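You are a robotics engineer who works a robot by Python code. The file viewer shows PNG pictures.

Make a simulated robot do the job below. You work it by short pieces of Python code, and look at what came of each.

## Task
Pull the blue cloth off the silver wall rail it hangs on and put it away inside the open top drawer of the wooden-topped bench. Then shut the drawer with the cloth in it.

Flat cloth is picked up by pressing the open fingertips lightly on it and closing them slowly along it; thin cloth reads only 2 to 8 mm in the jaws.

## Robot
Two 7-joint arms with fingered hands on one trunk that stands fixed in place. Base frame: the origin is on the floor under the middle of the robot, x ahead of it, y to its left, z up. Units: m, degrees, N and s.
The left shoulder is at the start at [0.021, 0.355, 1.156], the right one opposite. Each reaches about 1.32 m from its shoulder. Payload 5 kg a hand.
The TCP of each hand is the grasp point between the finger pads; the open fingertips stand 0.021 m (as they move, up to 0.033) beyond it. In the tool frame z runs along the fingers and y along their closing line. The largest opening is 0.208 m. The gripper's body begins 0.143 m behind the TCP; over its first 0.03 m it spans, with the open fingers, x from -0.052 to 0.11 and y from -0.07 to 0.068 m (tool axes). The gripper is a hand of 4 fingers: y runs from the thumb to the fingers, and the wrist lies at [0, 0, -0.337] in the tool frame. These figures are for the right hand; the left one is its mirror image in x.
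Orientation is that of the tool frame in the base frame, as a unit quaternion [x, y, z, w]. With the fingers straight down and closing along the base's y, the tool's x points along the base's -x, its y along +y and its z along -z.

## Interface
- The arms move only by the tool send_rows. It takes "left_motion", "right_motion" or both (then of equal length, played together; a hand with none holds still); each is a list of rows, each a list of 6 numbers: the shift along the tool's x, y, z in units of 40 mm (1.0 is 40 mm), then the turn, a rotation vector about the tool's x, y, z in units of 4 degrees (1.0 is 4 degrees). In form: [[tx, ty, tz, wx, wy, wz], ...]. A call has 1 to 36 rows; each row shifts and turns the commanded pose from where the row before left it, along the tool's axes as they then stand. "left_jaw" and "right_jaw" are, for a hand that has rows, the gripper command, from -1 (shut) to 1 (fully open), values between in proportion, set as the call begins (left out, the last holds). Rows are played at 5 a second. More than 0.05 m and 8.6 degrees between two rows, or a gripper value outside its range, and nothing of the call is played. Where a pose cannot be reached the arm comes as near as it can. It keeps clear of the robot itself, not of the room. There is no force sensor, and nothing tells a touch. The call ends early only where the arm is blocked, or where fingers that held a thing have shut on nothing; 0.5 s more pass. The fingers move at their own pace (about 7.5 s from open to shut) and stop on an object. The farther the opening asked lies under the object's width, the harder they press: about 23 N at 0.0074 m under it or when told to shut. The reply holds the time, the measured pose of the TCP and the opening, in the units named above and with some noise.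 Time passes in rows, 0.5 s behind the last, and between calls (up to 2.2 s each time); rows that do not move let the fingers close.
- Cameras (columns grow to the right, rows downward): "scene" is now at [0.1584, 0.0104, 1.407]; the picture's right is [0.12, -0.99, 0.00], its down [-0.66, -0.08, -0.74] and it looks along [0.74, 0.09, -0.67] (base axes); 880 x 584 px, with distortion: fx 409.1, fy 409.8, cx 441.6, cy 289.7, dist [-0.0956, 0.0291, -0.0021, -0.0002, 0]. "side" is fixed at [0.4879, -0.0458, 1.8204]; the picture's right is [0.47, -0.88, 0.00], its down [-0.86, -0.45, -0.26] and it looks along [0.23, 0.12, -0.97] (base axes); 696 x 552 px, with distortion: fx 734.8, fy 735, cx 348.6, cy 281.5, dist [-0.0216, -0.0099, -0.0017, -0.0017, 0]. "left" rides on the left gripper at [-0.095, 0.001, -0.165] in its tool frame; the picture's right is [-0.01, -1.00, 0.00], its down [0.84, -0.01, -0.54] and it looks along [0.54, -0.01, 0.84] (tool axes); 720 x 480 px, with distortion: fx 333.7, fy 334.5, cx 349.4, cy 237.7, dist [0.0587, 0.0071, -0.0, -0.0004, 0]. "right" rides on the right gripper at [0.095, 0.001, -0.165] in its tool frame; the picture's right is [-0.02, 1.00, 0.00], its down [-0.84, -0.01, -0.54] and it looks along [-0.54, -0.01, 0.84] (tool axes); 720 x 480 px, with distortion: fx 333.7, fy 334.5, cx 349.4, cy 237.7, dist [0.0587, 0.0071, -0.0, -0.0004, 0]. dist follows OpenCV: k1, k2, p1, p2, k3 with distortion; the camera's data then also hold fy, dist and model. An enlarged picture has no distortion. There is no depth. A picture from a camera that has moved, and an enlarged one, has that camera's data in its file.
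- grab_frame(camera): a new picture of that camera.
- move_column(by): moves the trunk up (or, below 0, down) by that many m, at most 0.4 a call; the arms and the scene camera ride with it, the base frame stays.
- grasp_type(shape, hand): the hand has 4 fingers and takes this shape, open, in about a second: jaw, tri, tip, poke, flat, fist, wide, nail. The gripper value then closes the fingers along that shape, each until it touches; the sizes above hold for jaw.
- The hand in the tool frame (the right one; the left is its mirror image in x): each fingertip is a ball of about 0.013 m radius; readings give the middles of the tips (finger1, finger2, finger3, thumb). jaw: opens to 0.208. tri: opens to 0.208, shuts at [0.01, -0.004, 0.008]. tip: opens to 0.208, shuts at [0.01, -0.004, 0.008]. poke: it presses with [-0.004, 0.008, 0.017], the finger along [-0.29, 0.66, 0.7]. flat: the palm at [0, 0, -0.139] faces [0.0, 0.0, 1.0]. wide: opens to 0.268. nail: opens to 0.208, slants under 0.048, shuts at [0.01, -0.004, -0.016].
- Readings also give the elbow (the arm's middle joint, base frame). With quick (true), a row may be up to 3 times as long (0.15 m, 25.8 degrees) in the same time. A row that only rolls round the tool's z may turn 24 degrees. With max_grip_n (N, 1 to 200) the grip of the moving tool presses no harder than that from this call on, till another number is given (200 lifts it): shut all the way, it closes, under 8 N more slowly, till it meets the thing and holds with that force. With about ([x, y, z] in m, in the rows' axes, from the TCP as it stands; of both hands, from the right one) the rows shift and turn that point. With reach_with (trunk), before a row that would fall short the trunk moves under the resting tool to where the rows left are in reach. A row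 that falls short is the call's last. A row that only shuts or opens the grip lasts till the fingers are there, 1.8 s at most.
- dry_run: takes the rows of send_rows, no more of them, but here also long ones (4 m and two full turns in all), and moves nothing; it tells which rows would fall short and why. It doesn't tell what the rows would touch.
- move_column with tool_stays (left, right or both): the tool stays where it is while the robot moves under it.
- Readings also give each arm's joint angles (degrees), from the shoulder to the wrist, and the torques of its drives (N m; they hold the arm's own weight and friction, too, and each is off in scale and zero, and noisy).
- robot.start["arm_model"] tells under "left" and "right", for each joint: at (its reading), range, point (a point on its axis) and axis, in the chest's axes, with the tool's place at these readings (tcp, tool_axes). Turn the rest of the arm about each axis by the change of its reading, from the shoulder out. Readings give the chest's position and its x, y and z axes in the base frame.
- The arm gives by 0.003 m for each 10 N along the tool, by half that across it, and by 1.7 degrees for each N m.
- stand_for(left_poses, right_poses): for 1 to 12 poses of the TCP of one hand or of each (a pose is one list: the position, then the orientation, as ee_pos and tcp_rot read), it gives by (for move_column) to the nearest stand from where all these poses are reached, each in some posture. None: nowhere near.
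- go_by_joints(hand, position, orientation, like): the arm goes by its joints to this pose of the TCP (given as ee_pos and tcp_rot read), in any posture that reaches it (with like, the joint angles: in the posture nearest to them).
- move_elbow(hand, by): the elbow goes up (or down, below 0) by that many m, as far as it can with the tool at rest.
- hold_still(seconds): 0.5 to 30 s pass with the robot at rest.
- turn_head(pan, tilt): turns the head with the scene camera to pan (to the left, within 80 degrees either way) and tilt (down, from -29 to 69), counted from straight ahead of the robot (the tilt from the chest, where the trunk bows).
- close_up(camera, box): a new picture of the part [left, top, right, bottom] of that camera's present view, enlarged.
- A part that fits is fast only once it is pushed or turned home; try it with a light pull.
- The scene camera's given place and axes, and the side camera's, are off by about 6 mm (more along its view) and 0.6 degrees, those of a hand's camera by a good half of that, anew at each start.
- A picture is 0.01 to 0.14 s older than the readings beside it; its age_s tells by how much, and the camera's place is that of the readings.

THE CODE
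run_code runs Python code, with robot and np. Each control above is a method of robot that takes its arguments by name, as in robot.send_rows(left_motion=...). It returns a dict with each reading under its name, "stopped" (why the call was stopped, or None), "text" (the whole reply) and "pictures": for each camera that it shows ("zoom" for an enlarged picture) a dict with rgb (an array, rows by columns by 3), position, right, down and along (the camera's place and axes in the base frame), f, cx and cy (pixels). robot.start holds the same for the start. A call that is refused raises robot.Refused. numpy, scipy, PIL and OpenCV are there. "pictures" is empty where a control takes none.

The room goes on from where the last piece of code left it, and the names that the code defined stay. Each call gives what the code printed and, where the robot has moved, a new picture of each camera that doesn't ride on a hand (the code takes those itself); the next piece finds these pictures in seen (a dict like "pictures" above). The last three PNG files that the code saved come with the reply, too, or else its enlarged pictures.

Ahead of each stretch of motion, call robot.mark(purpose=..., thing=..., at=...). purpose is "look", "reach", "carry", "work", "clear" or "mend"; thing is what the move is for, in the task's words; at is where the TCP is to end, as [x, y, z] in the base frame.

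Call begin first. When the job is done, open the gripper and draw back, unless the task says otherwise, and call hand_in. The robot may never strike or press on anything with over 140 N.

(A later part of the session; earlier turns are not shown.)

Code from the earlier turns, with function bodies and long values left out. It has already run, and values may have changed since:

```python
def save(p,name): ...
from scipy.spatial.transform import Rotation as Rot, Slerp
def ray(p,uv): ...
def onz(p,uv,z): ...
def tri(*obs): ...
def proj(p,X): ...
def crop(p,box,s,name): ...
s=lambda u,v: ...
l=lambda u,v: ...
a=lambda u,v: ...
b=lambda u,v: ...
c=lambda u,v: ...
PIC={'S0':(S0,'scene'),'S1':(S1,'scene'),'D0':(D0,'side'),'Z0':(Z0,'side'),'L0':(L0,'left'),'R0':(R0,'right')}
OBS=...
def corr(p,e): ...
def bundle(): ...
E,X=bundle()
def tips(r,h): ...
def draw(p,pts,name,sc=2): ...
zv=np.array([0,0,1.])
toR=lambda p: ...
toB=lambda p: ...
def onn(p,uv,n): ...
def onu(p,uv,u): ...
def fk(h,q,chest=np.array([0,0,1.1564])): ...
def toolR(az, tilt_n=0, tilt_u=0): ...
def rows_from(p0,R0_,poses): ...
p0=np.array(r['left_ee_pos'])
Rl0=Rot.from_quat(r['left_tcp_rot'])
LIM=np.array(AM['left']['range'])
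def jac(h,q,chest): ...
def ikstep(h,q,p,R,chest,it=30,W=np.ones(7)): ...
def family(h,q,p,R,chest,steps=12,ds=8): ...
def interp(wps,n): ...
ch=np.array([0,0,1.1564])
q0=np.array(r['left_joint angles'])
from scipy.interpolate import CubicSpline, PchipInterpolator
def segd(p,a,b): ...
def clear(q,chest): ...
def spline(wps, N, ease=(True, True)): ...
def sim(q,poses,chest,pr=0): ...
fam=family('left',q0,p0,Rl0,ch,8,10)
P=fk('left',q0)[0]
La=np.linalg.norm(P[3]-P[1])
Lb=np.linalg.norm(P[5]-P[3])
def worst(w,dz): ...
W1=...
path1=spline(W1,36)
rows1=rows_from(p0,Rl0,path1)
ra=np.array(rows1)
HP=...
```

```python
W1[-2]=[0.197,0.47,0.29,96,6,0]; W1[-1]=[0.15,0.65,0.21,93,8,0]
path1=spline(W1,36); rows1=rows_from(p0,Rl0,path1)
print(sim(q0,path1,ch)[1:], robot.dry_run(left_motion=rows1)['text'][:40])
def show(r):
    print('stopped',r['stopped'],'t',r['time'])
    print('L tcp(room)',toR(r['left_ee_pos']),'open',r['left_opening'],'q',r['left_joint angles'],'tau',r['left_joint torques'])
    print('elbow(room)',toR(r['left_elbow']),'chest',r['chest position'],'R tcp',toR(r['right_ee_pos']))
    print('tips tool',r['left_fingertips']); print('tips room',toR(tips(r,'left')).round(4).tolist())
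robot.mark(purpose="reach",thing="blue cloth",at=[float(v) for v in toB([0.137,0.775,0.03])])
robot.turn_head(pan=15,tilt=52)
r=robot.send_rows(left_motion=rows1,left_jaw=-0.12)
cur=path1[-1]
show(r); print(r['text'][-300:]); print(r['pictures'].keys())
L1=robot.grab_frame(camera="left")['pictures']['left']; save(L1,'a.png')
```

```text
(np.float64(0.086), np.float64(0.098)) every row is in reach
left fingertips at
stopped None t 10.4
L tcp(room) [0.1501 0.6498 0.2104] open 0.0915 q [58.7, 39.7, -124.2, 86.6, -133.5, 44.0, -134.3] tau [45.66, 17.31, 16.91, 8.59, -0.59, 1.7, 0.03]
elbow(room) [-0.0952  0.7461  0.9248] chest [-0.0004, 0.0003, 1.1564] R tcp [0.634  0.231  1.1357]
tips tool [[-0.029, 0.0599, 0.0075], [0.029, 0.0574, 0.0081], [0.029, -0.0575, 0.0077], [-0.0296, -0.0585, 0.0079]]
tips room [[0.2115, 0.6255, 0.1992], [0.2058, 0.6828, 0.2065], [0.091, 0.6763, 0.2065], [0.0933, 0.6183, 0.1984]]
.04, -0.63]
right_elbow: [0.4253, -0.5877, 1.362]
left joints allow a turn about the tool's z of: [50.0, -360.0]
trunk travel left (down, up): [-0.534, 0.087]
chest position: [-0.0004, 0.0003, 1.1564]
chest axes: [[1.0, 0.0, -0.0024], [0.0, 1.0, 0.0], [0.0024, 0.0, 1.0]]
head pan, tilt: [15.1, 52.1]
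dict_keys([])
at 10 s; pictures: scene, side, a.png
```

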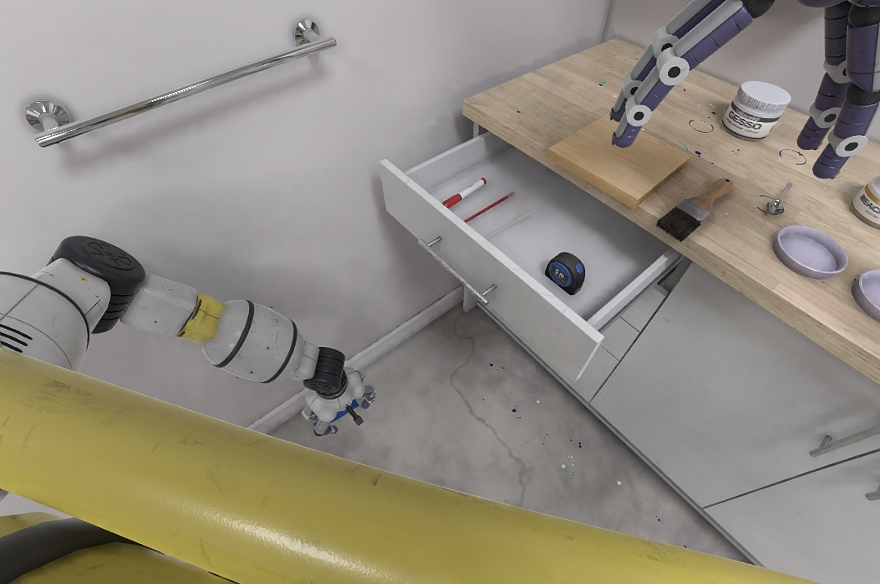

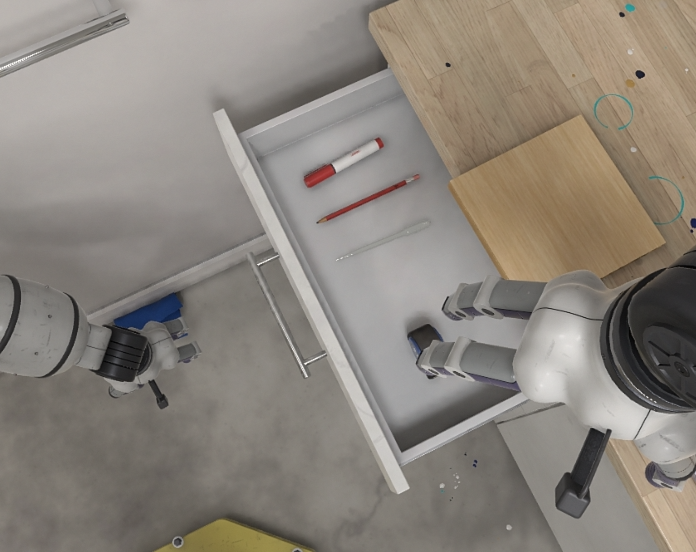

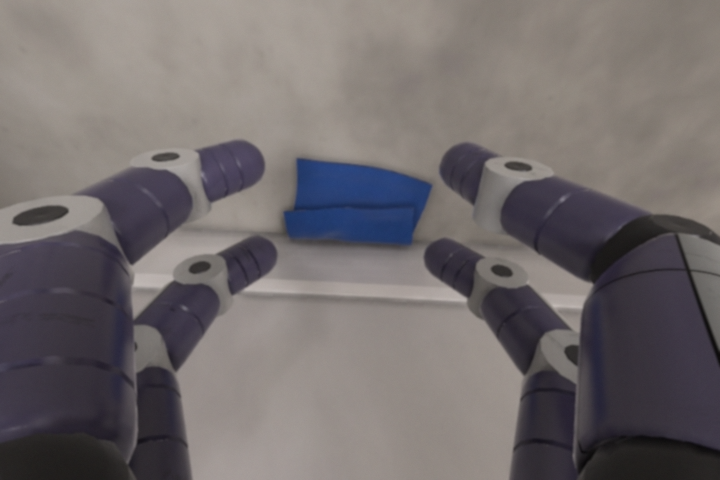

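```python
Z1=robot.close_up(camera="left",box=[255,130,465,320])['pictures']['zoom']
cl=['f_nearL','f_nearR','farL','farR','flapR','flapL']
pts=[X[k] for k in cl]+[toB([u,0.838,z]) for u in(0.05,0.14,0.23) for z in(0,0.09)]+[toB([u,0.852,0.09]) for u in(0.05,0.14,0.23)]
draw(corr(Z1,E['left']),pts,'a.png',2)
print(Z1['rgb'].shape)
```

```text
(482, 720, 3)
at 10 s; pictures: a.png
```

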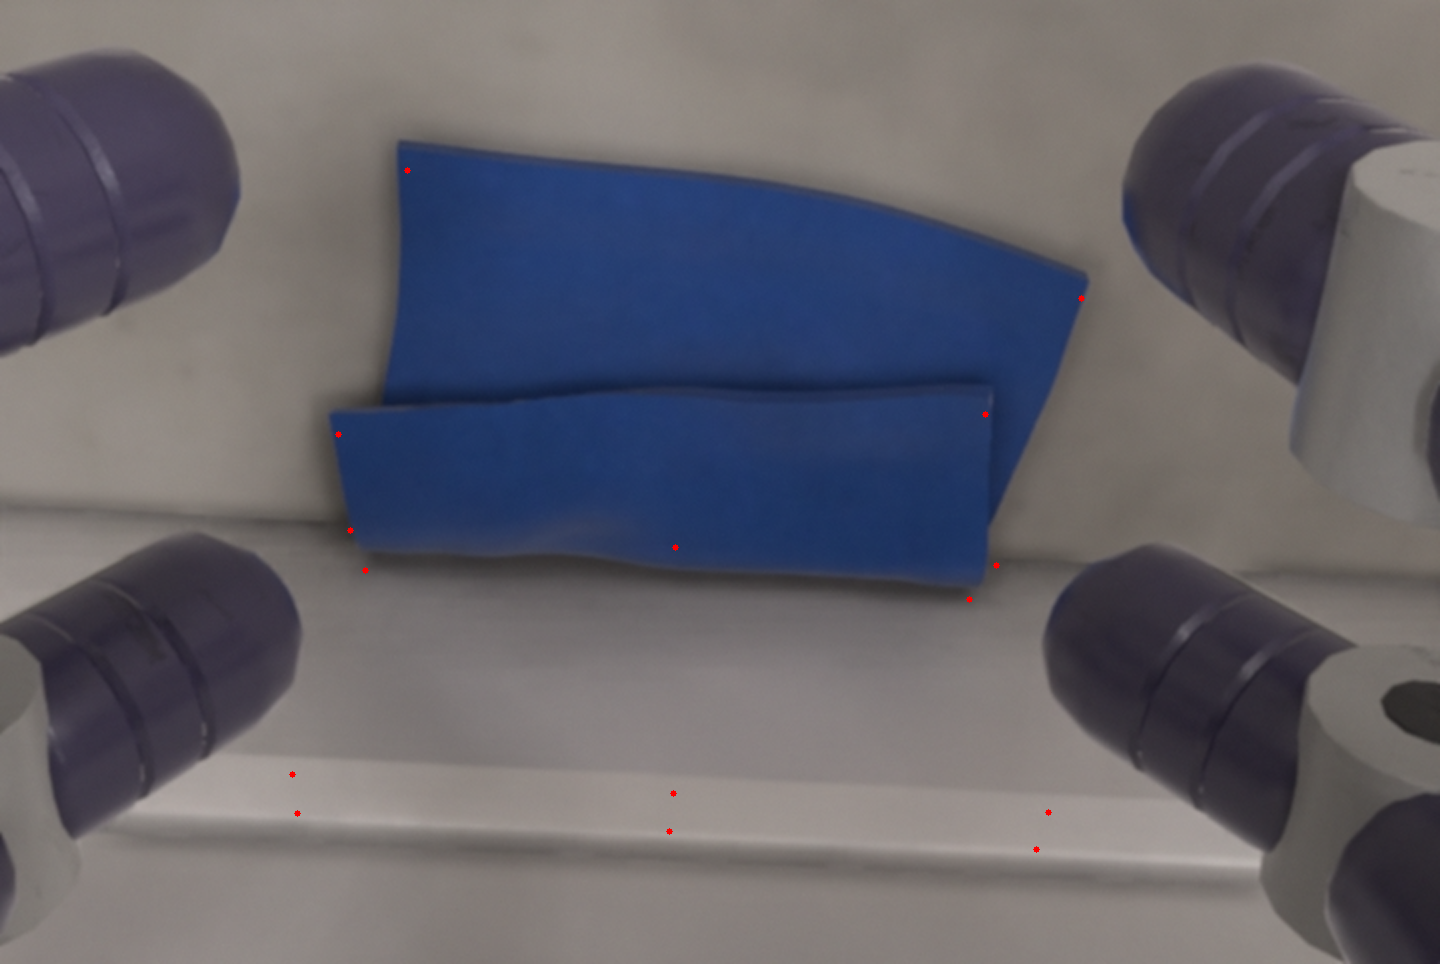

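```python
PIC['Z1']=(Z1,'left')
for k,q_ in zip(cl,[(1088,277),(399,144),(983,585),(359,551),(331,411),(993,386)]): OBS[k].append(('Z1',(q_[0]/2-.5,q_[1]/2-.5)))
E,X=bundle()
for n in X: print(n,toR(X[n]))
cS0,cS1,cD0,cZ0,cL0,cR0,cZ1=[corr(PIC[k][0],E[PIC[k][1]]) for k in['S0','S1','D0','Z0','L0','R0','Z1']]
print('skirt base',toR(onz(cZ1,(50,255),0)),toR(onz(cZ1,(700,288),0)))
print('skirt top',onn(cZ1,(338,387),0.834),onn(cZ1,(338,421),0.852))
qc=np.array(r['left_joint angles'])
for dz in(0.08,0.1):
    pa=spline([[0.15,0.65,0.21-dz,93,8,0],[0.142,0.73,0.10,91,8,0],[0.138,0.772,0.055,90,8,0]],8)+[(toB([0.138,0.772,0.025]),toolR(90,8))]
    print(dz,sim(qc,pa,ch-[0,0,dz],3)[1:],[round(worst(toR(p+R.apply([0,0,-.337])),dz)[0],3) for p,R in pa])
```

```text
cost 16.69559853384815 160
scene [-0.0069  0.0017 -0.0003] [-0.6159 -0.0797  0.5777]
side [0.0027 0.0041 0.0076] [-0.2737 -0.0087 -0.1267]
left [-0.0005  0.0001  0.0056] [-0.0526 -0.2986  0.1342]
right [ 0.0005 -0.0022 -0.0024] [ 0.2898  0.1065 -0.2822]
FLo [0.4665 0.7722 0.865 ]
FLi [0.4813 0.7734 0.8659]
FRo [0.4665 0.1956 0.8666]
FRi [0.4816 0.1956 0.8677]
hL [0.4275 0.5833 0.799 ]
hR [0.4273 0.3863 0.7982]
marker [0.6841 0.6653 0.7735]
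pencil [0.7107 0.592  0.7679]
pip [0.6911 0.519  0.7694]
spot [0.7827 0.6735 0.9127]
board [0.6988 0.5148 0.9321]
f_nearL [0.0456 0.744  0.0033]
f_nearR [0.2087 0.7201 0.0037]
farL [0.0567 0.8322 0.0163]
farR [0.2213 0.829  0.0199]
flapR [0.2271 0.7896 0.0128]
flapL [0.0643 0.772  0.0106]
rail [0.4175 0.7728 1.1235]
skirt base [0.2943 0.837  0.    ] [-0.0632  0.8351  0.    ]
skirt top [0.1376 0.834  0.0875] [0.1364 0.852  0.0929]
2 [0.146 0.693 0.118] [  59.   40. -125.   82. -130.   40. -140.] [-0.096  0.744  0.845] 0.108 0.271 0.0
5 [0.139 0.758 0.072] [  56.   37. -127.   68. -120.   32. -153.] [-0.082  0.728  0.822] 0.104 0.289 0.0
8 [0.138 0.772 0.025] [  52.   32. -127.   57. -112.   27. -161.] [-0.066  0.698  0.783] 0.12 0.323 0.0
0.08 (np.float64(0.104), np.float64(0.271)) [np.float64(0.108), np.float64(0.107), np.float64(0.107), np.float64(0.109), np.float64(0.116), np.float64(0.123), np.float64(0.13), np.float64(0.127), np.float64(0.127)]
2 [0.146 0.693 0.11 ] [  60.   41. -125.   83. -130.   41. -140.] [-0.1    0.749  0.833] 0.103 0.282 0.0
5 [0.139 0.759 0.072] [  58.   39. -127.   72. -121.   33. -152.] [-0.09   0.739  0.818] 0.097 0.294 0.0
8 [0.138 0.772 0.025] [  54.   34. -127.   61. -115.   29. -159.] [-0.073  0.712  0.781] 0.111 0.325 0.0
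0.1 (np.float64(0.097), np.float64(0.281)) [np.float64(0.107), np.float64(0.105), np.float64(0.102), np.float64(0.101), np.float64(0.106), np.float64(0.113), np.float64(0.118), np.float64(0.121), np.float64(0.127)]
at 10 s; pictures: none, as the robot has not moved
```

```python
robot.mark(purpose="reach",thing="blue cloth",at=[float(v) for v in toB([0.136,0.775,0.0235])])
r=robot.move_column(by=-0.08); show(r)
pc=np.array(r['left_ee_pos']); Rc=cur[1]
pc_cmd=cur[0]-[0,0,0.08]
print(pc-pc_cmd)
assert r['stopped'] is None and np.linalg.norm(pc-pc_cmd)<0.003
path2=spline([list(toR(pc_cmd))+[93,8,0],[0.141,0.73,0.105,91,6,0],[0.136,0.772,0.058,90,4,0]],7,ease=(True,False))
path2+=[(toB([0.136,0.775,z]),toolR(90,4)) for z in(0.043,0.033,0.027,0.0235)]
rows2=rows_from(pc_cmd,Rc,path2)
d=robot.dry_run(left_motion=rows2); print(d['text'])
assert 'every row is in reach' in d['text']
r=robot.send_rows(left_motion=rows2); cur=path2[-1]; show(r)
L2=robot.grab_frame(camera="left")['pictures']['left']; save(L2,'a.png')
```

```text
stopped None t 11.9
L tcp(room) [0.15   0.6481 0.1322] open 0.0915 q [54.1, 42.0, -116.0, 87.2, -135.6, 47.7, -138.2] tau [43.07, 19.6, 17.01, 10.42, -0.55, 1.71, -0.04]
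elbow(room) [-0.1233  0.7403  0.8242] chest [0.003, -0.0003, 1.0763] R tcp [0.6334 0.231  1.0563]
tips tool [[-0.029, 0.0599, 0.0075], [0.029, 0.0574, 0.0081], [0.029, -0.0575, 0.0077], [-0.0295, -0.0593, 0.0074]]
tips room [[0.2114, 0.6238, 0.1211], [0.2056, 0.6811, 0.1285], [0.0909, 0.6747, 0.1283], [0.0924, 0.6167, 0.1205]]
[-0.0011 -0.0015  0.0022]
every row is in reach
left fingertips at the last pose, as now bent (base frame): [[0.595, 0.488, 0.014], [0.628, 0.535, 0.018], [0.534, 0.603, 0.018], [0.5, 0.557, 0.015]]
stopped None t 14.6
L tcp(room) [0.135  0.7722 0.0279] open 0.0917 q [57.9, 29.2, -140.9, 55.4, -88.7, 19.4, -172.8] tau [49.74, 19.39, 5.88, -4.59, -0.46, 1.35, -0.12]
elbow(room) [-0.0291  0.704   0.8049] chest [0.0036, -0.0012, 1.0758] R tcp [0.634  0.2299 1.0561]
tips tool [[-0.029, 0.0599, 0.0075], [0.029, 0.0574, 0.0081], [0.029, -0.0575, 0.0077], [-0.0295, -0.0593, 0.0074]]
tips room [[0.1951, 0.7441, 0.0187], [0.1922, 0.802, 0.022], [0.0773, 0.8012, 0.022], [0.0759, 0.7429, 0.0183]]
at 15 s; pictures: scene, side, a.png
```

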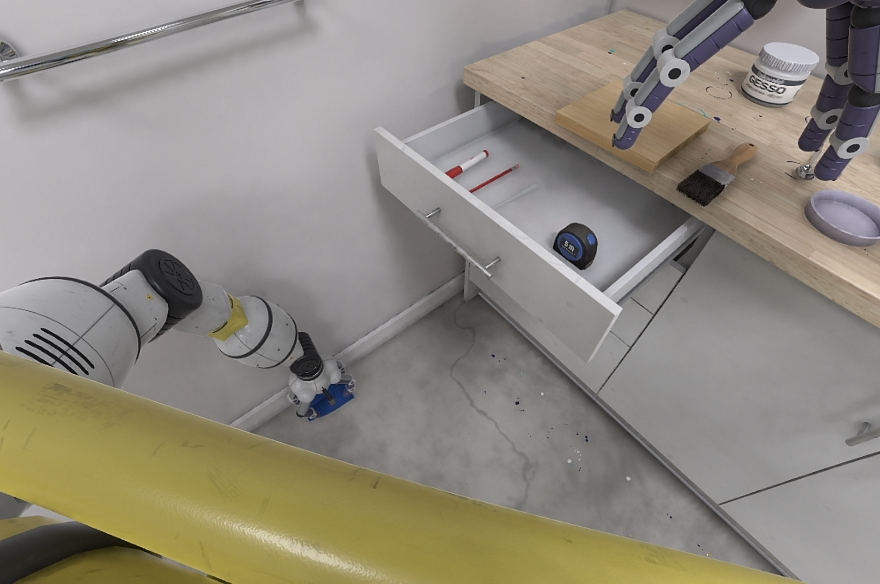

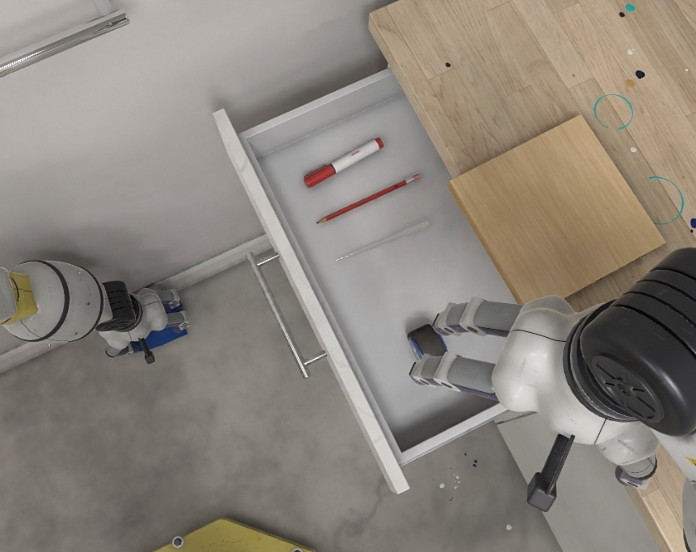

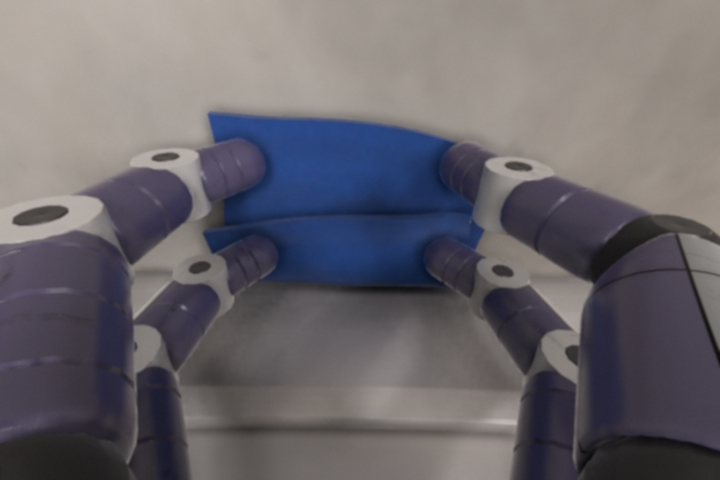

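```python
z_=robot.close_up(camera="left",box=[180,95,520,315]); save(z_['pictures']['zoom'],'a.png')
print(z_.keys(), toR(z_['pictures']['zoom']['position']), toR(L2['position']), toR(np.array(r['left_ee_pos'])+Rot.from_quat(r['left_tcp_rot']).apply([-.095,.001,-.165])))
print(np.degrees((cur[1].inv()*Rot.from_quat(r['left_tcp_rot'])).as_rotvec()))
print(r['text'])
print(robot.dry_run(left_motion=[[0,0,0,0,0,0]])['text'])
print(robot.dry_run(left_motion=[[0,0,0.1,0,0,0]])['text'])
save(robot.close_up(camera="scene",box=[265,340,385,440])['pictures']['zoom'],'b.png')
```

```text
dict_keys(['stopped', 'text', '2.15 times; it has an f, cx and cy of its own', 'pictures']) [0.1356 0.6658 0.1863] [0.1356 0.6658 0.1863] [0.1361 0.6662 0.1861]
[-0.1678 -0.1045 -0.383 ]
time: 14.6
left_ee_pos: [0.5637, 0.5447, 0.0279]
left_tcp_rot: [0.889, 0.456, 0.031, -0.014]
left_opening: 0.0917
left_shape: jaw
left_fingertips: [[-0.029, 0.0599, 0.0075], [0.029, 0.0574, 0.0081], [0.029, -0.0575, 0.0077], [-0.0295, -0.0593, 0.0074]]
left_joint angles: [57.9, 29.2, -140.9, 55.4, -88.7, 19.4, -172.8]
left_joint torques: [49.74, 19.39, 5.88, -4.59, -0.46, 1.35, -0.12]
left_elbow: [0.3909, 0.5862, 0.8049]
right_ee_pos: [0.6478, -0.1874, 1.0561]
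right_tcp_rot: [-0.014, 1.0, -0.001, 0.0]
right_opening: 0.2078
right_shape: jaw
right_fingertips: [[0.0292, 0.1163, 0.0097], [-0.0286, 0.1161, 0.009], [-0.029, -0.1154, 0.0094], [0.0297, -0.1164, 0.0078]]
right_joint angles: [111.9, 31.1, -82.4, 94.4, -69.7, 106.5, 156.0]
right_joint torques: [59.53, 2.48, 22.98, -0.52, -0.25, 0.59, -0.56]
right_elbow: [0.4449, -0.5866, 1.2447]
left joints allow a turn about the tool's z of: [0.0, -340.0]
trunk travel left (down, up): [-0.454, 0.167]
chest position: [0.0036, -0.0012, 1.0758]
chest axes: [[0.9999, 0.0, -0.0115], [0.0, 1.0, 0.0001], [0.0115, -0.0001, 0.9999]]
head pan, tilt: [15.1, 52.1]
every row is in reach
left fingertips at the last pose, as now bent (base frame): [[0.595, 0.488, 0.016], [0.628, 0.535, 0.021], [0.534, 0.603, 0.021], [0.499, 0.557, 0.017]]
every row is in reach
left fingertips at the last pose, as now bent (base frame): [[0.595, 0.488, 0.012], [0.628, 0.535, 0.017], [0.534, 0.604, 0.017], [0.5, 0.557, 0.013]]
at 15 s; pictures: scene, side, a.png, b.png
```

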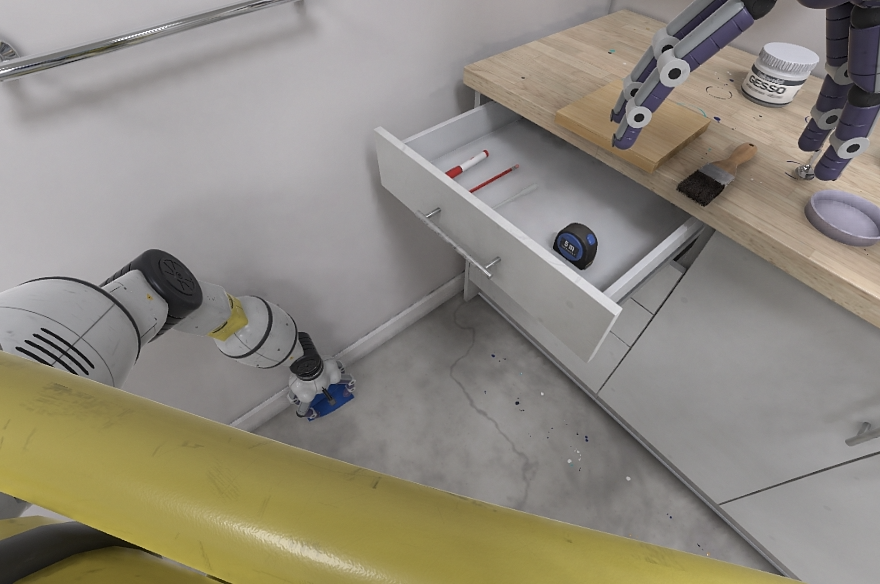

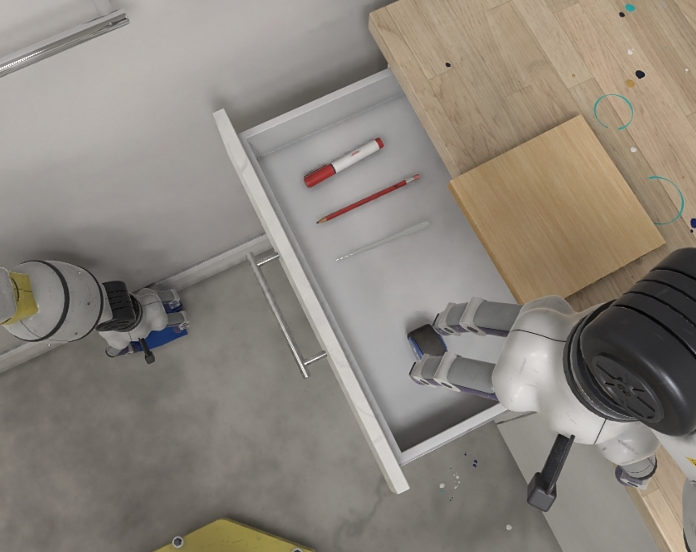

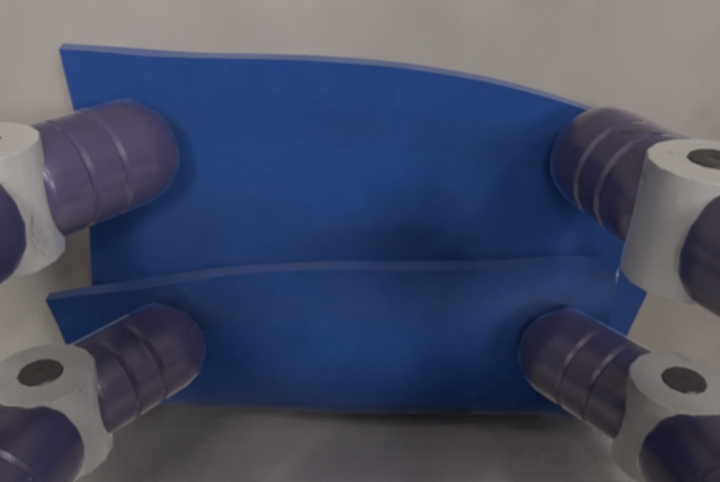

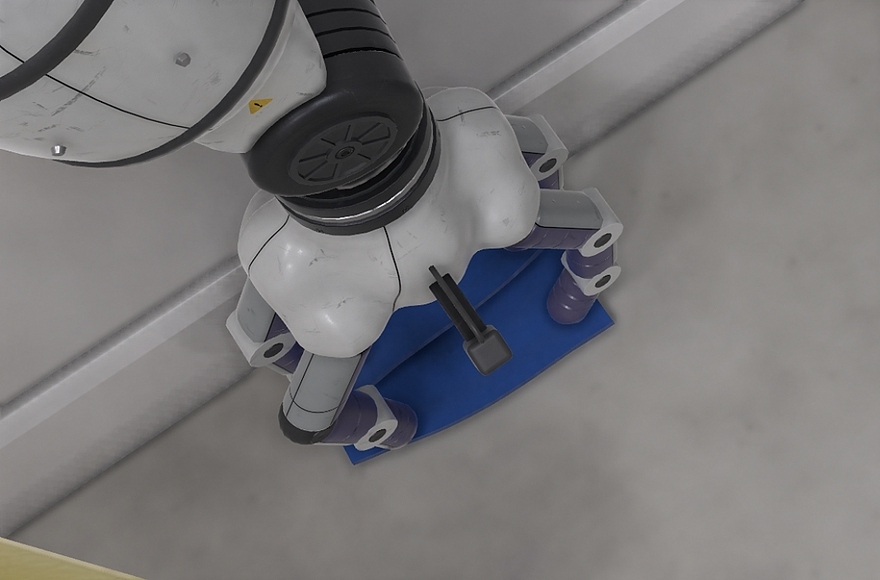

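```python
cur=(cur[0]+(pc-pc_cmd),cur[1])
robot.mark(purpose="reach",thing="blue cloth",at=[float(v) for v in cur[0]-[0,0,.0015]])
nx=(cur[0]-[0,0,0.0015],cur[1])
r=robot.send_rows(left_motion=rows_from(*cur,[nx]*17),left_jaw=-1); cur=nx; show(r)
save(robot.grab_frame(camera="left")['pictures']['left'],'a.png')
save(robot.close_up(camera="scene",box=[265,340,385,440])['pictures']['zoom'],'b.png')
```

```text
stopped None t 18.5
L tcp(room) [0.1335 0.7731 0.0275] open 0.0057 q [57.3, 29.4, -139.8, 55.1, -89.6, 20.0, -172.9] tau [49.07, 16.84, 6.09, -4.74, -0.36, 1.01, -0.11]
elbow(room) [-0.0311  0.6996  0.8052] chest [0.0034, -0.0012, 1.0762] R tcp [0.6338 0.2298 1.0563]
tips tool [[-0.0293, 0.0331, 0.0051], [0.029, 0.017, 0.0091], [0.0292, -0.0161, 0.0077], [-0.0289, 0.0025, 0.0031]]
tips room [[0.1667, 0.7443, 0.0204], [0.1505, 0.8027, 0.0204], [0.1174, 0.8027, 0.0219], [0.1361, 0.7445, 0.0224]]
at 18 s; pictures: scene, side, a.png, b.png
```

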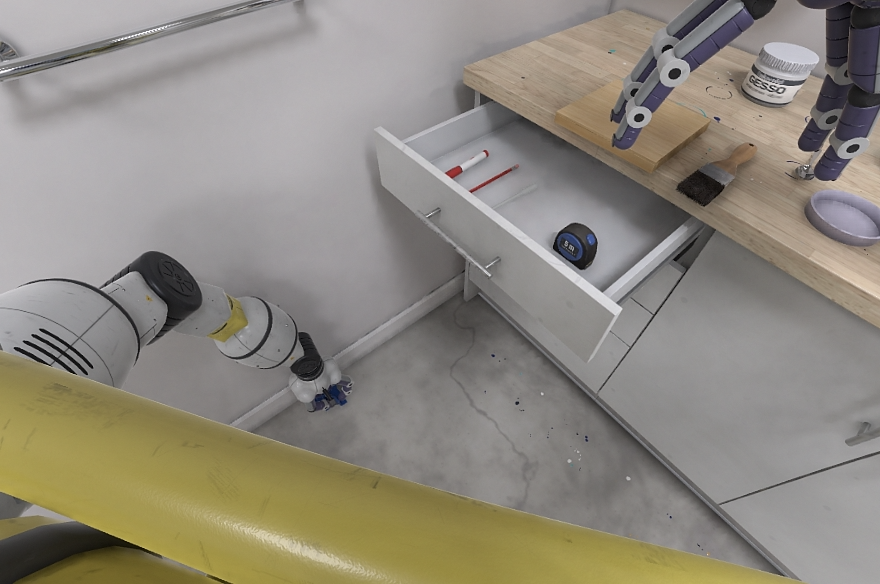

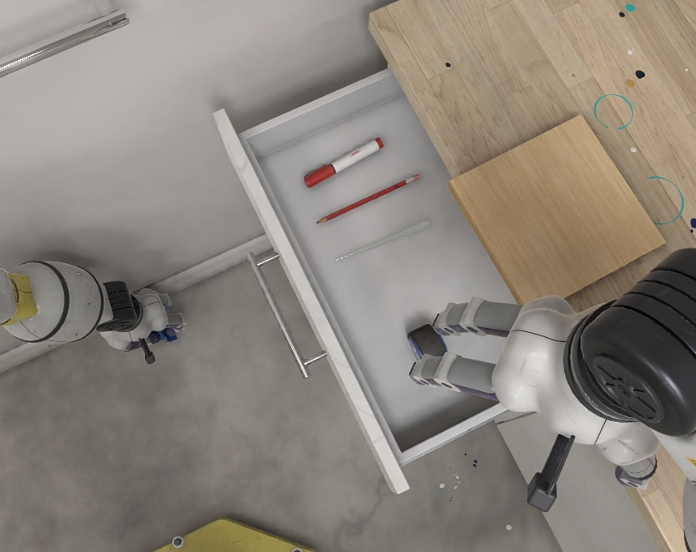

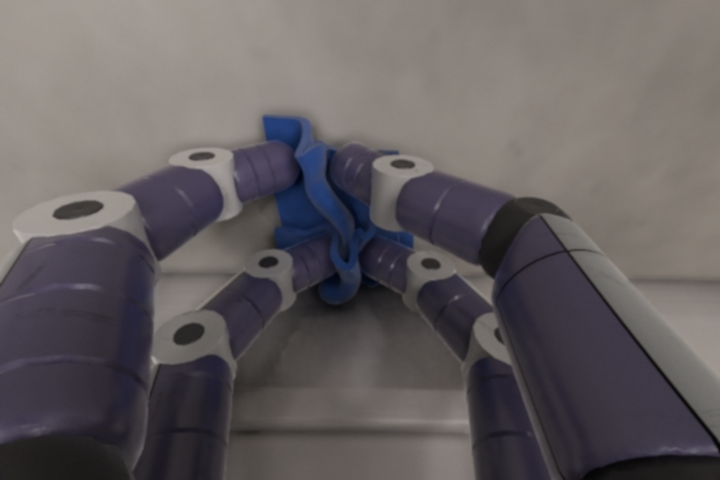

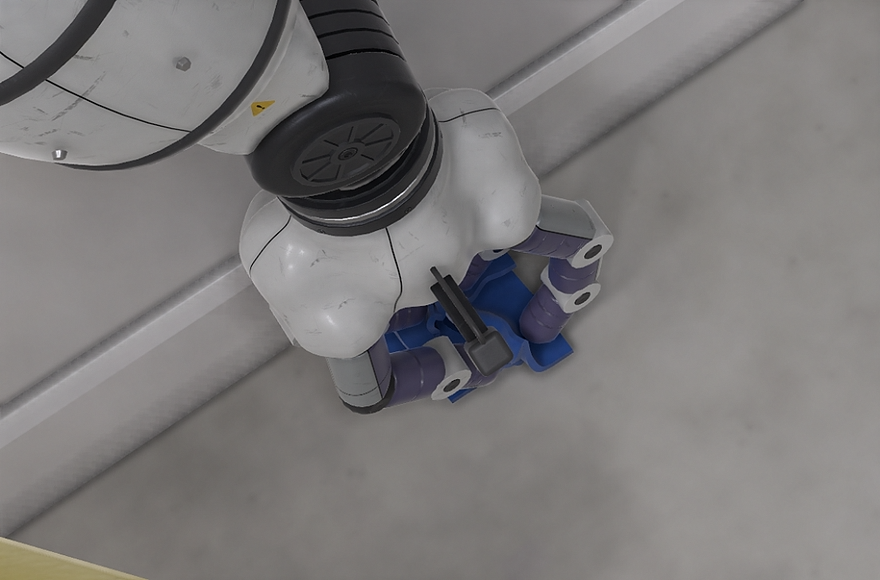

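```python
W3=[list(toR(cur[0]))+[90,4,0],[0.137,0.757,0.07,93,5,0],[0.16,0.63,0.145,104,4,0],[0.21,0.42,0.18,118,0,0]]
path3=spline(W3,15)
print([tuple(np.round(worst(toR(p+R.apply([0,0,-.337])),0.08),3).tolist()) for p,R in path3])
print('after trunk up',worst(np.array([0.21,0.42,0.18+0.16+0.337]),-0.08))
rows3=rows_from(*cur,path3)
d=robot.dry_run(left_motion=rows3); print(d['text'])
assert 'every row is in reach' in d['text']
robot.mark(purpose="carry",thing="blue cloth",at=[float(v) for v in toB([0.59,0.46,0.82])])
r=robot.send_rows(left_motion=rows3); cur=path3[-1]; show(r)
L3=robot.grab_frame(camera="left")['pictures']['left']; save(L3,'a.png')
```

```text
[(0.106, 0.307), (0.114, 0.285), (0.121, 0.256), (0.109, 0.227), (0.103, 0.209), (0.102, 0.199), (0.102, 0.194), (0.106, 0.193), (0.11, 0.194), (0.116, 0.199), (0.124, 0.206), (0.133, 0.213), (0.14, 0.221), (0.146, 0.226), (0.149, 0.228)]
after trunk up (np.float64(0.14867160702079452), np.float64(0.11105400673424573))
every row is in reach
left fingertips at the last pose, as now bent (base frame): [[0.445, 0.183, 0.175], [0.437, 0.242, 0.172], [0.404, 0.247, 0.172], [0.415, 0.187, 0.177]]
stopped None t 21.9
L tcp(room) [0.208  0.4198 0.1804] open 0.0028 q [54.3, 31.7, -115.3, 98.5, -134.8, 57.2, -100.0] tau [43.56, 8.39, 20.44, 18.08, -0.18, 1.14, -0.11]
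elbow(room) [-0.0459  0.7023  0.7954] chest [0.0035, -0.0011, 1.0758] R tcp [0.6338 0.23   1.0564]
tips tool [[-0.0282, 0.0321, 0.0059], [0.029, 0.0165, 0.0097], [0.0297, -0.0145, 0.0089], [-0.0285, 0.0044, 0.0039]]
tips room [[0.2496, 0.4099, 0.1744], [0.209, 0.4532, 0.1708], [0.1813, 0.4393, 0.1716], [0.2252, 0.3967, 0.1764]]
at 22 s; pictures: scene, side, a.png
```

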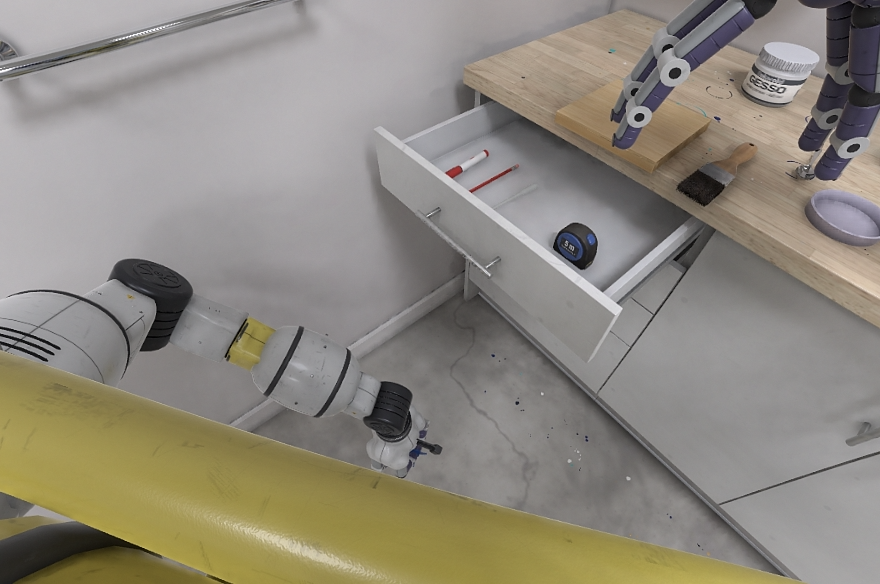

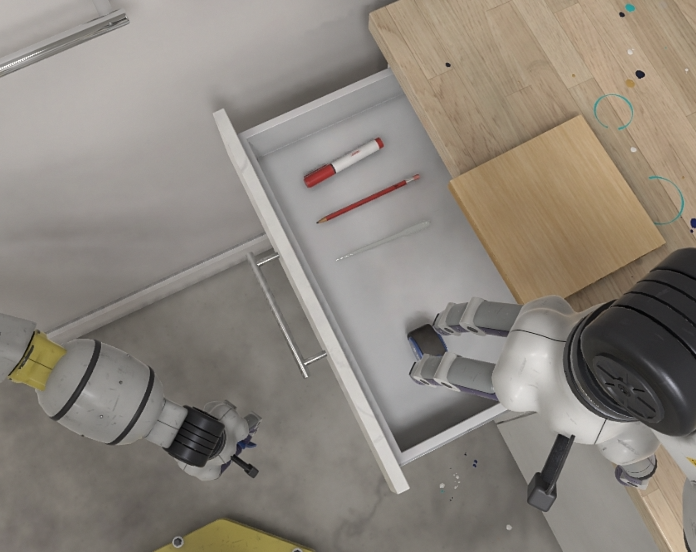

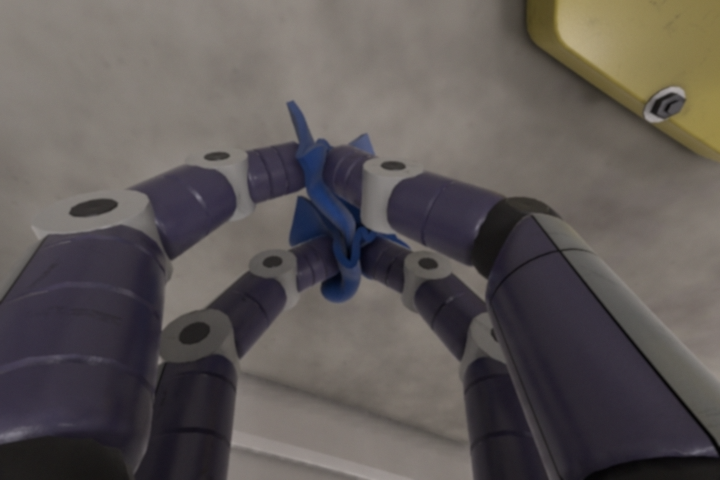

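```python
S3=corr(seen['scene'],E['scene']); D3=corr(seen['side'],E['side'])
print('tape button',toR(tri((cS0,a(666,411)[1]),(cS1,c(652,724)[1]),(cR0,(416,131)))[0]))
print('tape base',[toR(onz(cS0,a(*q_)[1],0.764)) for q_ in[(572,440),(657,492),(680,478)]],[toR(onz(cR0,q_,0.775)) for q_ in[(434,157),(448,141),(398,124),(410,108)]])
print('pipette',[toR(onz(cD0,b(*q_)[1],0.768)) for q_ in[(291,441),(481,365)]])
print('bench edge top',[toR(onz(cD0,q_,0.913)) for q_ in[(369,14),(449,178)]],toR(onz(cS1,c(449,45)[1],0.913)),toR(onz(cR0,(0,5),0.913)),toR(onz(cR0,(530,323),0.913)))
print('bench underside',onu(cS1,c(428,86)[1],0.70))
print('panel bottom',onu(cS0,a(84,297)[1],0.4665),onu(cS0,a(705,757)[1],0.4665))
print('board',[toR(onz(cR0,q_,0.932)) for q_ in[(365,217),(479,289)]],'brush',[toR(onz(cR0,q_,0.925)) for q_ in[(304,165),(340,190)]])
print('2nd drawer top right corner',onn(cS0,a(925,462)[1],0.196),onn(cS0,a(873,573)[1],0.196),onn(cS0,a(832,665)[1],0.196),onn(cS0,a(768,803)[1],0.196))
print('side wall top',onn(cS0,a(140,185)[1],0.742),onn(cD0,b(110,190)[1],0.742))
# hand as balls (tool frame, left)
def balls(op,mirror=False):
    y=op/2+0.013; B=[]
    for x in(-.029,.029):
        for sg in(-1,1):
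            kn=np.array([x,sg*(0.07+0.4*op/2),-0.06]); 
            for t in np.linspace(0,1,4):
                B.append(np.r_[np.array([x,sg*y,.008])*(1-t)+kn*t,0.013+0.006*min(1,3*t)]); B.append(np.r_[kn*(1-t)+np.array([x,sg*.05,-.14])*t,0.019])
    B+=[[0,y_,-.18,.056] for y_ in(-.025,.025)]+[[0,0,z,.055] for z in(-.24,-.29,-.337)]+[[-.1,0,-.175,.03]]
    B=np.array(B)
    if mirror: B[:,0]*=-1
    return B
def boxd(P,lo,hi): return np.linalg.norm(np.maximum(0,np.maximum(np.array(lo)-P,P-np.array(hi))),axis=1)
BR=balls(0.208,True); PR=toR(np.array(r['right_ee_pos'])+[0,0,.16]+Rot.from_quat(r['right_tcp_rot']).apply(BR[:,:3]))
def hc(p,R,op=0.0,cloth=False,uf=0.4665):
    B=balls(op)
    if cloth: B=np.vstack([B,[[x,y,.06,.015] for x in(-.06,.06) for y in(-.04,.04)]])
    P=toR(p+R.apply(B[:,:3]))
    return dict(front=(boxd(P,[uf,.195,.73],[uf+.03,.775,.867])-B[:,3]).min(),handle=(boxd(P,[uf-.046,.386,.79],[uf,.584,.806])-B[:,3]).min(),
      bench=(boxd(P,[.69,-1,.875],[1.3,.8,.935])-B[:,3]).min(),right=(np.linalg.norm(P[:,None]-PR[None],axis=2)-B[:,3:4]-BR[:,3]).min())
W4=[[0.21,0.42,0.34,118,0,0],[0.262,0.27,0.57,130,0,0],[0.295,0.222,0.79,148,0,0],[0.355,0.265,0.945,168,0,0],[0.465,0.40,0.975,182,0,0],[0.585,0.46,0.93,184,0,0]]
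path4=spline(W4,29)
for p,R in path4: print(toR(p).round(3),np.round(worst(toR(p+R.apply([0,0,-.337])),-0.08),3),{k:round(float(v),3) for k,v in hc(p,R,0,True).items()})
print(sim(np.array(r['left_joint angles']),path4,ch+[0,0,.08],3))
```

```text
tape button [0.5998 0.3252 0.8199]
tape base [array([0.5825, 0.3801, 0.764 ]), array([0.5843, 0.3126, 0.764 ]), array([0.604 , 0.3077, 0.764 ])] [array([0.6165, 0.3894, 0.775 ]), array([0.5853, 0.3886, 0.775 ]), array([0.6128, 0.3088, 0.775 ]), array([0.5851, 0.3078, 0.775 ])]
pipette [array([0.538, 0.528, 0.768]), array([0.6918, 0.5189, 0.768 ])]
bench edge top [array([0.7203, 0.7902, 0.913 ]), array([0.7052, 0.5242, 0.913 ])] [0.7172 0.7899 0.913 ] [ 0.7439 -0.0793  0.913 ] [0.7053 0.6493 0.913 ]
bench underside [0.7    0.7723 0.8904]
panel bottom [0.4665 0.7777 0.7244] [0.4665 0.1944 0.7337]
board [array([0.7053, 0.3105, 0.932 ]), array([0.6987, 0.5144, 0.932 ])] brush [array([0.6972, 0.2131, 0.925 ]), array([0.6972, 0.2653, 0.925 ])]
2nd drawer top right corner [0.7621 0.196  0.7245] [0.7589 0.196  0.5887] [0.7716 0.196  0.4303] [0.7902 0.196  0.1129]
side wall top [0.5159 0.742  0.8295] [0.4956 0.742  0.8265]
[0.212 0.414 0.348] [0.149 0.109] {'front': 0.204, 'handle': 0.179, 'bench': 0.46, 'right': 0.559}
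[0.216 0.403 0.363] [0.148 0.106] {'front': 0.197, 'handle': 0.169, 'bench': 0.45, 'right': 0.543}
[0.222 0.385 0.385] [0.149 0.101] {'front': 0.19, 'handle': 0.155, 'bench': 0.437, 'right': 0.518}
[0.23  0.363 0.416] [0.15  0.096] {'front': 0.182, 'handle': 0.141, 'bench': 0.421, 'right': 0.486}
[0.238 0.341 0.447] [0.153 0.094] {'front': 0.174, 'handle': 0.134, 'bench': 0.406, 'right': 0.454}
[0.245 0.32  0.479] [0.157 0.093] {'front': 0.152, 'handle': 0.133, 'bench': 0.394, 'right': 0.423}
[0.252 0.3   0.512] [0.16  0.092] {'front': 0.131, 'handle': 0.134, 'bench': 0.384, 'right': 0.393}
[0.258 0.282 0.545] [0.165 0.092] {'front': 0.117, 'handle': 0.124, 'bench': 0.371, 'right': 0.363}
[0.264 0.266 0.58 ] [0.169 0.093] {'front': 0.108, 'handle': 0.119, 'bench': 0.351, 'right': 0.335}
[0.268 0.252 0.616] [0.173 0.093] {'front': 0.101, 'handle': 0.122, 'bench': 0.333, 'right': 0.308}
[0.273 0.24  0.653] [0.176 0.095] {'front': 0.094, 'handle': 0.128, 'bench': 0.318, 'right': 0.282}
[0.278 0.232 0.691] [0.179 0.094] {'front': 0.087, 'handle': 0.128, 'bench': 0.307, 'right': 0.258}
[0.283 0.226 0.729] [0.181 0.096] {'front': 0.084, 'handle': 0.123, 'bench': 0.297, 'right': 0.235}
[0.29  0.223 0.767] [0.182 0.096] {'front': 0.092, 'handle': 0.121, 'bench': 0.287, 'right': 0.214}
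[0.298 0.222 0.805] [0.182 0.099] {'front': 0.081, 'handle': 0.127, 'bench': 0.279, 'right': 0.195}
[0.308 0.225 0.842] [0.181 0.101] {'front': 0.072, 'handle': 0.138, 'bench': 0.274, 'right': 0.177}
[0.32  0.231 0.878] [0.179 0.102] {'front': 0.061, 'handle': 0.129, 'bench': 0.271, 'right': 0.158}
[0.335 0.243 0.912] [0.175 0.104] {'front': 0.048, 'handle': 0.117, 'bench': 0.271, 'right': 0.141}
[0.352 0.262 0.941] [0.168 0.1  ] {'front': 0.034, 'handle': 0.109, 'bench': 0.256, 'right': 0.101}
[0.372 0.288 0.962] [0.16  0.096] {'front': 0.03, 'handle': 0.102, 'bench': 0.238, 'right': 0.061}
[0.393 0.318 0.974] [0.151 0.09 ] {'front': 0.033, 'handle': 0.098, 'bench': 0.218, 'right': 0.032}
[0.417 0.348 0.979] [0.145 0.084] {'front': 0.037, 'handle': 0.099, 'bench': 0.197, 'right': 0.028}
[0.442 0.378 0.979] [0.142 0.081] {'front': 0.037, 'handle': 0.103, 'bench': 0.173, 'right': 0.037}
[0.47  0.404 0.974] [0.144 0.082] {'front': 0.042, 'handle': 0.093, 'bench': 0.144, 'right': 0.046}
[0.501 0.425 0.964] [0.151 0.087] {'front': 0.029, 'handle': 0.083, 'bench': 0.112, 'right': 0.049}
[0.534 0.441 0.952] [0.162 0.097] {'front': 0.01, 'handle': 0.071, 'bench': 0.078, 'right': 0.041}
[0.56  0.451 0.941] [0.173 0.107] {'front': -0.001, 'handle': 0.066, 'bench': 0.053, 'right': 0.041}
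[0.577 0.457 0.934] [0.181 0.114] {'front': 0.004, 'handle': 0.068, 'bench': 0.036, 'right': 0.045}
[0.585 0.46  0.93 ] [0.185 0.118] {'front': 0.011, 'handle': 0.07, 'bench': 0.028, 'right': 0.048}
2 [0.222 0.385 0.385] [  55.   31. -114.  103. -134.   62.  -95.] [-0.032  0.701  0.965] 0.151 0.168 0.0
5 [0.245 0.32  0.479] [  58.   27. -110.  112. -131.   73.  -85.] [0.005 0.692 0.978] 0.16 0.161 0.0
8 [0.264 0.266 0.58 ] [  61.   23. -104.  120. -126.   83.  -73.] [0.05  0.679 0.995] 0.173 0.154 0.0
11 [0.278 0.232 0.691] [  65.   19.  -96.  125. -117.   92.  -60.] [0.093 0.666 1.025] 0.186 0.14 0.0
14 [0.298 0.222 0.805] [  70.   15.  -86.  127. -106.  100.  -47.] [0.131 0.657 1.069] 0.195 0.122 0.0
17 [0.335 0.243 0.912] [ 76.  14. -76. 123. -96. 106. -36.] [0.152 0.66  1.126] 0.192 0.106 0.0
20 [0.393 0.318 0.974] [ 80.  17. -71. 115. -92. 108. -35.] [0.135 0.684 1.165] 0.168 0.089 0.0
23 [0.47  0.404 0.974] [ 81.  19. -71. 102. -95. 107. -43.] [0.124 0.695 1.175] 0.157 0.084 0.0
26 [0.56  0.451 0.941] [ 82.  15. -73.  86. -99. 104. -53.] [0.154 0.668 1.173] 0.184 0.107 0.0
(array([  81.6045,   12.7152,  -74.0588,   80.7563, -100.5691,  102.4007,
        -56.3189]), np.float64(0.151), np.float64(0.083))
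at 22 s; pictures: none, as the robot has not moved
```

```python
W4=[[0.21,0.42,0.34,118,0,0],[0.262,0.27,0.57,138,0,0],[0.30,0.22,0.79,165,0,0],[0.365,0.255,0.955,195,0,0],[0.455,0.355,0.98,205,0,0],[0.53,0.44,0.975,200,0,0],[0.595,0.472,0.955,190,0,0]]
path4=spline(W4,30)
for p,R in path4[10:]: print(toR(p).round(3),np.round(worst(toR(p+R.apply([0,0,-.337])),-0.08),3),{k:round(float(v),3) for k,v in hc(p,R,0,True).items()})
print(sim(np.array(r['left_joint angles']),path4,ch+[0,0,.08],3))
el=np.array(r['left_elbow']); P,A,t,Rt=fk('left',r['left_joint angles'],np.array(r['chest position']))
ax=A[3]; e1=np.cross(ax,zv); e1/=np.linalg.norm(e1); e2=np.cross(ax,e1)
draw(S3,[el+sg*0.05*ax+0.058*(np.cos(t)*e1+np.sin(t)*e2) for sg in(-1,1) for t in np.linspace(0,6.28,20)],'a.png')
```

```text
[0.274 0.243 0.645] [0.176 0.095] {'front': 0.079, 'handle': 0.125, 'bench': 0.307, 'right': 0.286}
[0.28  0.233 0.681] [0.18  0.095] {'front': 0.069, 'handle': 0.122, 'bench': 0.293, 'right': 0.261}
[0.286 0.227 0.718] [0.182 0.097] {'front': 0.063, 'handle': 0.115, 'bench': 0.283, 'right': 0.238}
[0.293 0.222 0.755] [0.184 0.098] {'front': 0.071, 'handle': 0.113, 'bench': 0.273, 'right': 0.217}
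[0.3   0.22  0.792] [0.185 0.1  ] {'front': 0.083, 'handle': 0.118, 'bench': 0.265, 'right': 0.198}
[0.309 0.22  0.829] [0.186 0.104] {'front': 0.077, 'handle': 0.131, 'bench': 0.261, 'right': 0.181}
[0.318 0.222 0.866] [0.185 0.106] {'front': 0.071, 'handle': 0.118, 'bench': 0.261, 'right': 0.164}
[0.331 0.228 0.901] [0.184 0.11 ] {'front': 0.058, 'handle': 0.108, 'bench': 0.265, 'right': 0.142}
[0.347 0.24  0.933] [0.181 0.112] {'front': 0.038, 'handle': 0.104, 'bench': 0.262, 'right': 0.102}
[0.369 0.258 0.958] [0.176 0.111] {'front': 0.028, 'handle': 0.103, 'bench': 0.238, 'right': 0.065}
[0.393 0.283 0.972] [0.17  0.108] {'front': 0.03, 'handle': 0.1, 'bench': 0.212, 'right': 0.038}
[0.419 0.311 0.978] [0.165 0.104] {'front': 0.036, 'handle': 0.098, 'bench': 0.186, 'right': 0.034}
[0.443 0.34  0.98 ] [0.16  0.099] {'front': 0.038, 'handle': 0.099, 'bench': 0.161, 'right': 0.03}
[0.466 0.37  0.98 ] [0.157 0.095] {'front': 0.039, 'handle': 0.102, 'bench': 0.137, 'right': 0.02}
[0.489 0.4   0.98 ] [0.155 0.094] {'front': 0.041, 'handle': 0.099, 'bench': 0.115, 'right': 0.026}
[0.515 0.428 0.978] [0.157 0.096] {'front': 0.036, 'handle': 0.097, 'bench': 0.089, 'right': 0.033}
[0.545 0.45  0.971] [0.166 0.104] {'front': 0.029, 'handle': 0.09, 'bench': 0.06, 'right': 0.039}
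[0.57  0.462 0.963] [0.176 0.113] {'front': 0.022, 'handle': 0.089, 'bench': 0.037, 'right': 0.048}
[0.587 0.469 0.958] [0.184 0.121] {'front': 0.024, 'handle': 0.091, 'bench': 0.022, 'right': 0.057}
[0.595 0.472 0.955] [0.189 0.125] {'front': 0.028, 'handle': 0.094, 'bench': 0.014, 'right': 0.06}
2 [0.221 0.386 0.384] [  55.   31. -114.  103. -134.   62.  -94.] [-0.034  0.701  0.964] 0.151 0.169 0.0
5 [0.243 0.322 0.476] [  57.   28. -109.  112. -132.   73.  -81.] [-0.002  0.692  0.972] 0.16 0.166 0.0
8 [0.263 0.268 0.574] [  59.   23. -103.  119. -127.   84.  -67.] [0.039 0.677 0.983] 0.175 0.164 0.0
11 [0.28  0.233 0.681] [  62.   19.  -94.  124. -119.   94.  -50.] [0.082 0.661 1.004] 0.191 0.159 0.0
14 [0.3   0.22  0.792] [  66.   15.  -84.  126. -109.  103.  -33.] [0.123 0.647 1.037] 0.205 0.147 0.0
17 [0.331 0.228 0.901] [ 71.  12. -74. 124. -99. 110. -14.] [0.157 0.639 1.085] 0.213 0.133 0.0
20 [0.393 0.283 0.972] [ 77.  13. -68. 115. -94. 112.  -8.] [0.16  0.655 1.135] 0.197 0.112 0.0
23 [0.466 0.37  0.98 ] [ 79.  16. -68. 103. -97. 111. -17.] [0.145 0.673 1.152] 0.179 0.096 0.0
26 [0.545 0.45  0.971] [  81.   15.  -69.   88. -100.  108.  -38.] [0.152 0.67  1.168] 0.182 0.104 0.0
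29 [0.595 0.472 0.955] [  82.   12.  -71.   78. -102.  105.  -53.] [0.174 0.649 1.175] 0.203 0.125 0.0
(array([  81.6434,   11.5123,  -70.6104,   78.0078, -102.0768,  105.3605,
        -52.5993]), np.float64(0.151), np.float64(0.094))
at 22 s; pictures: a.png
```

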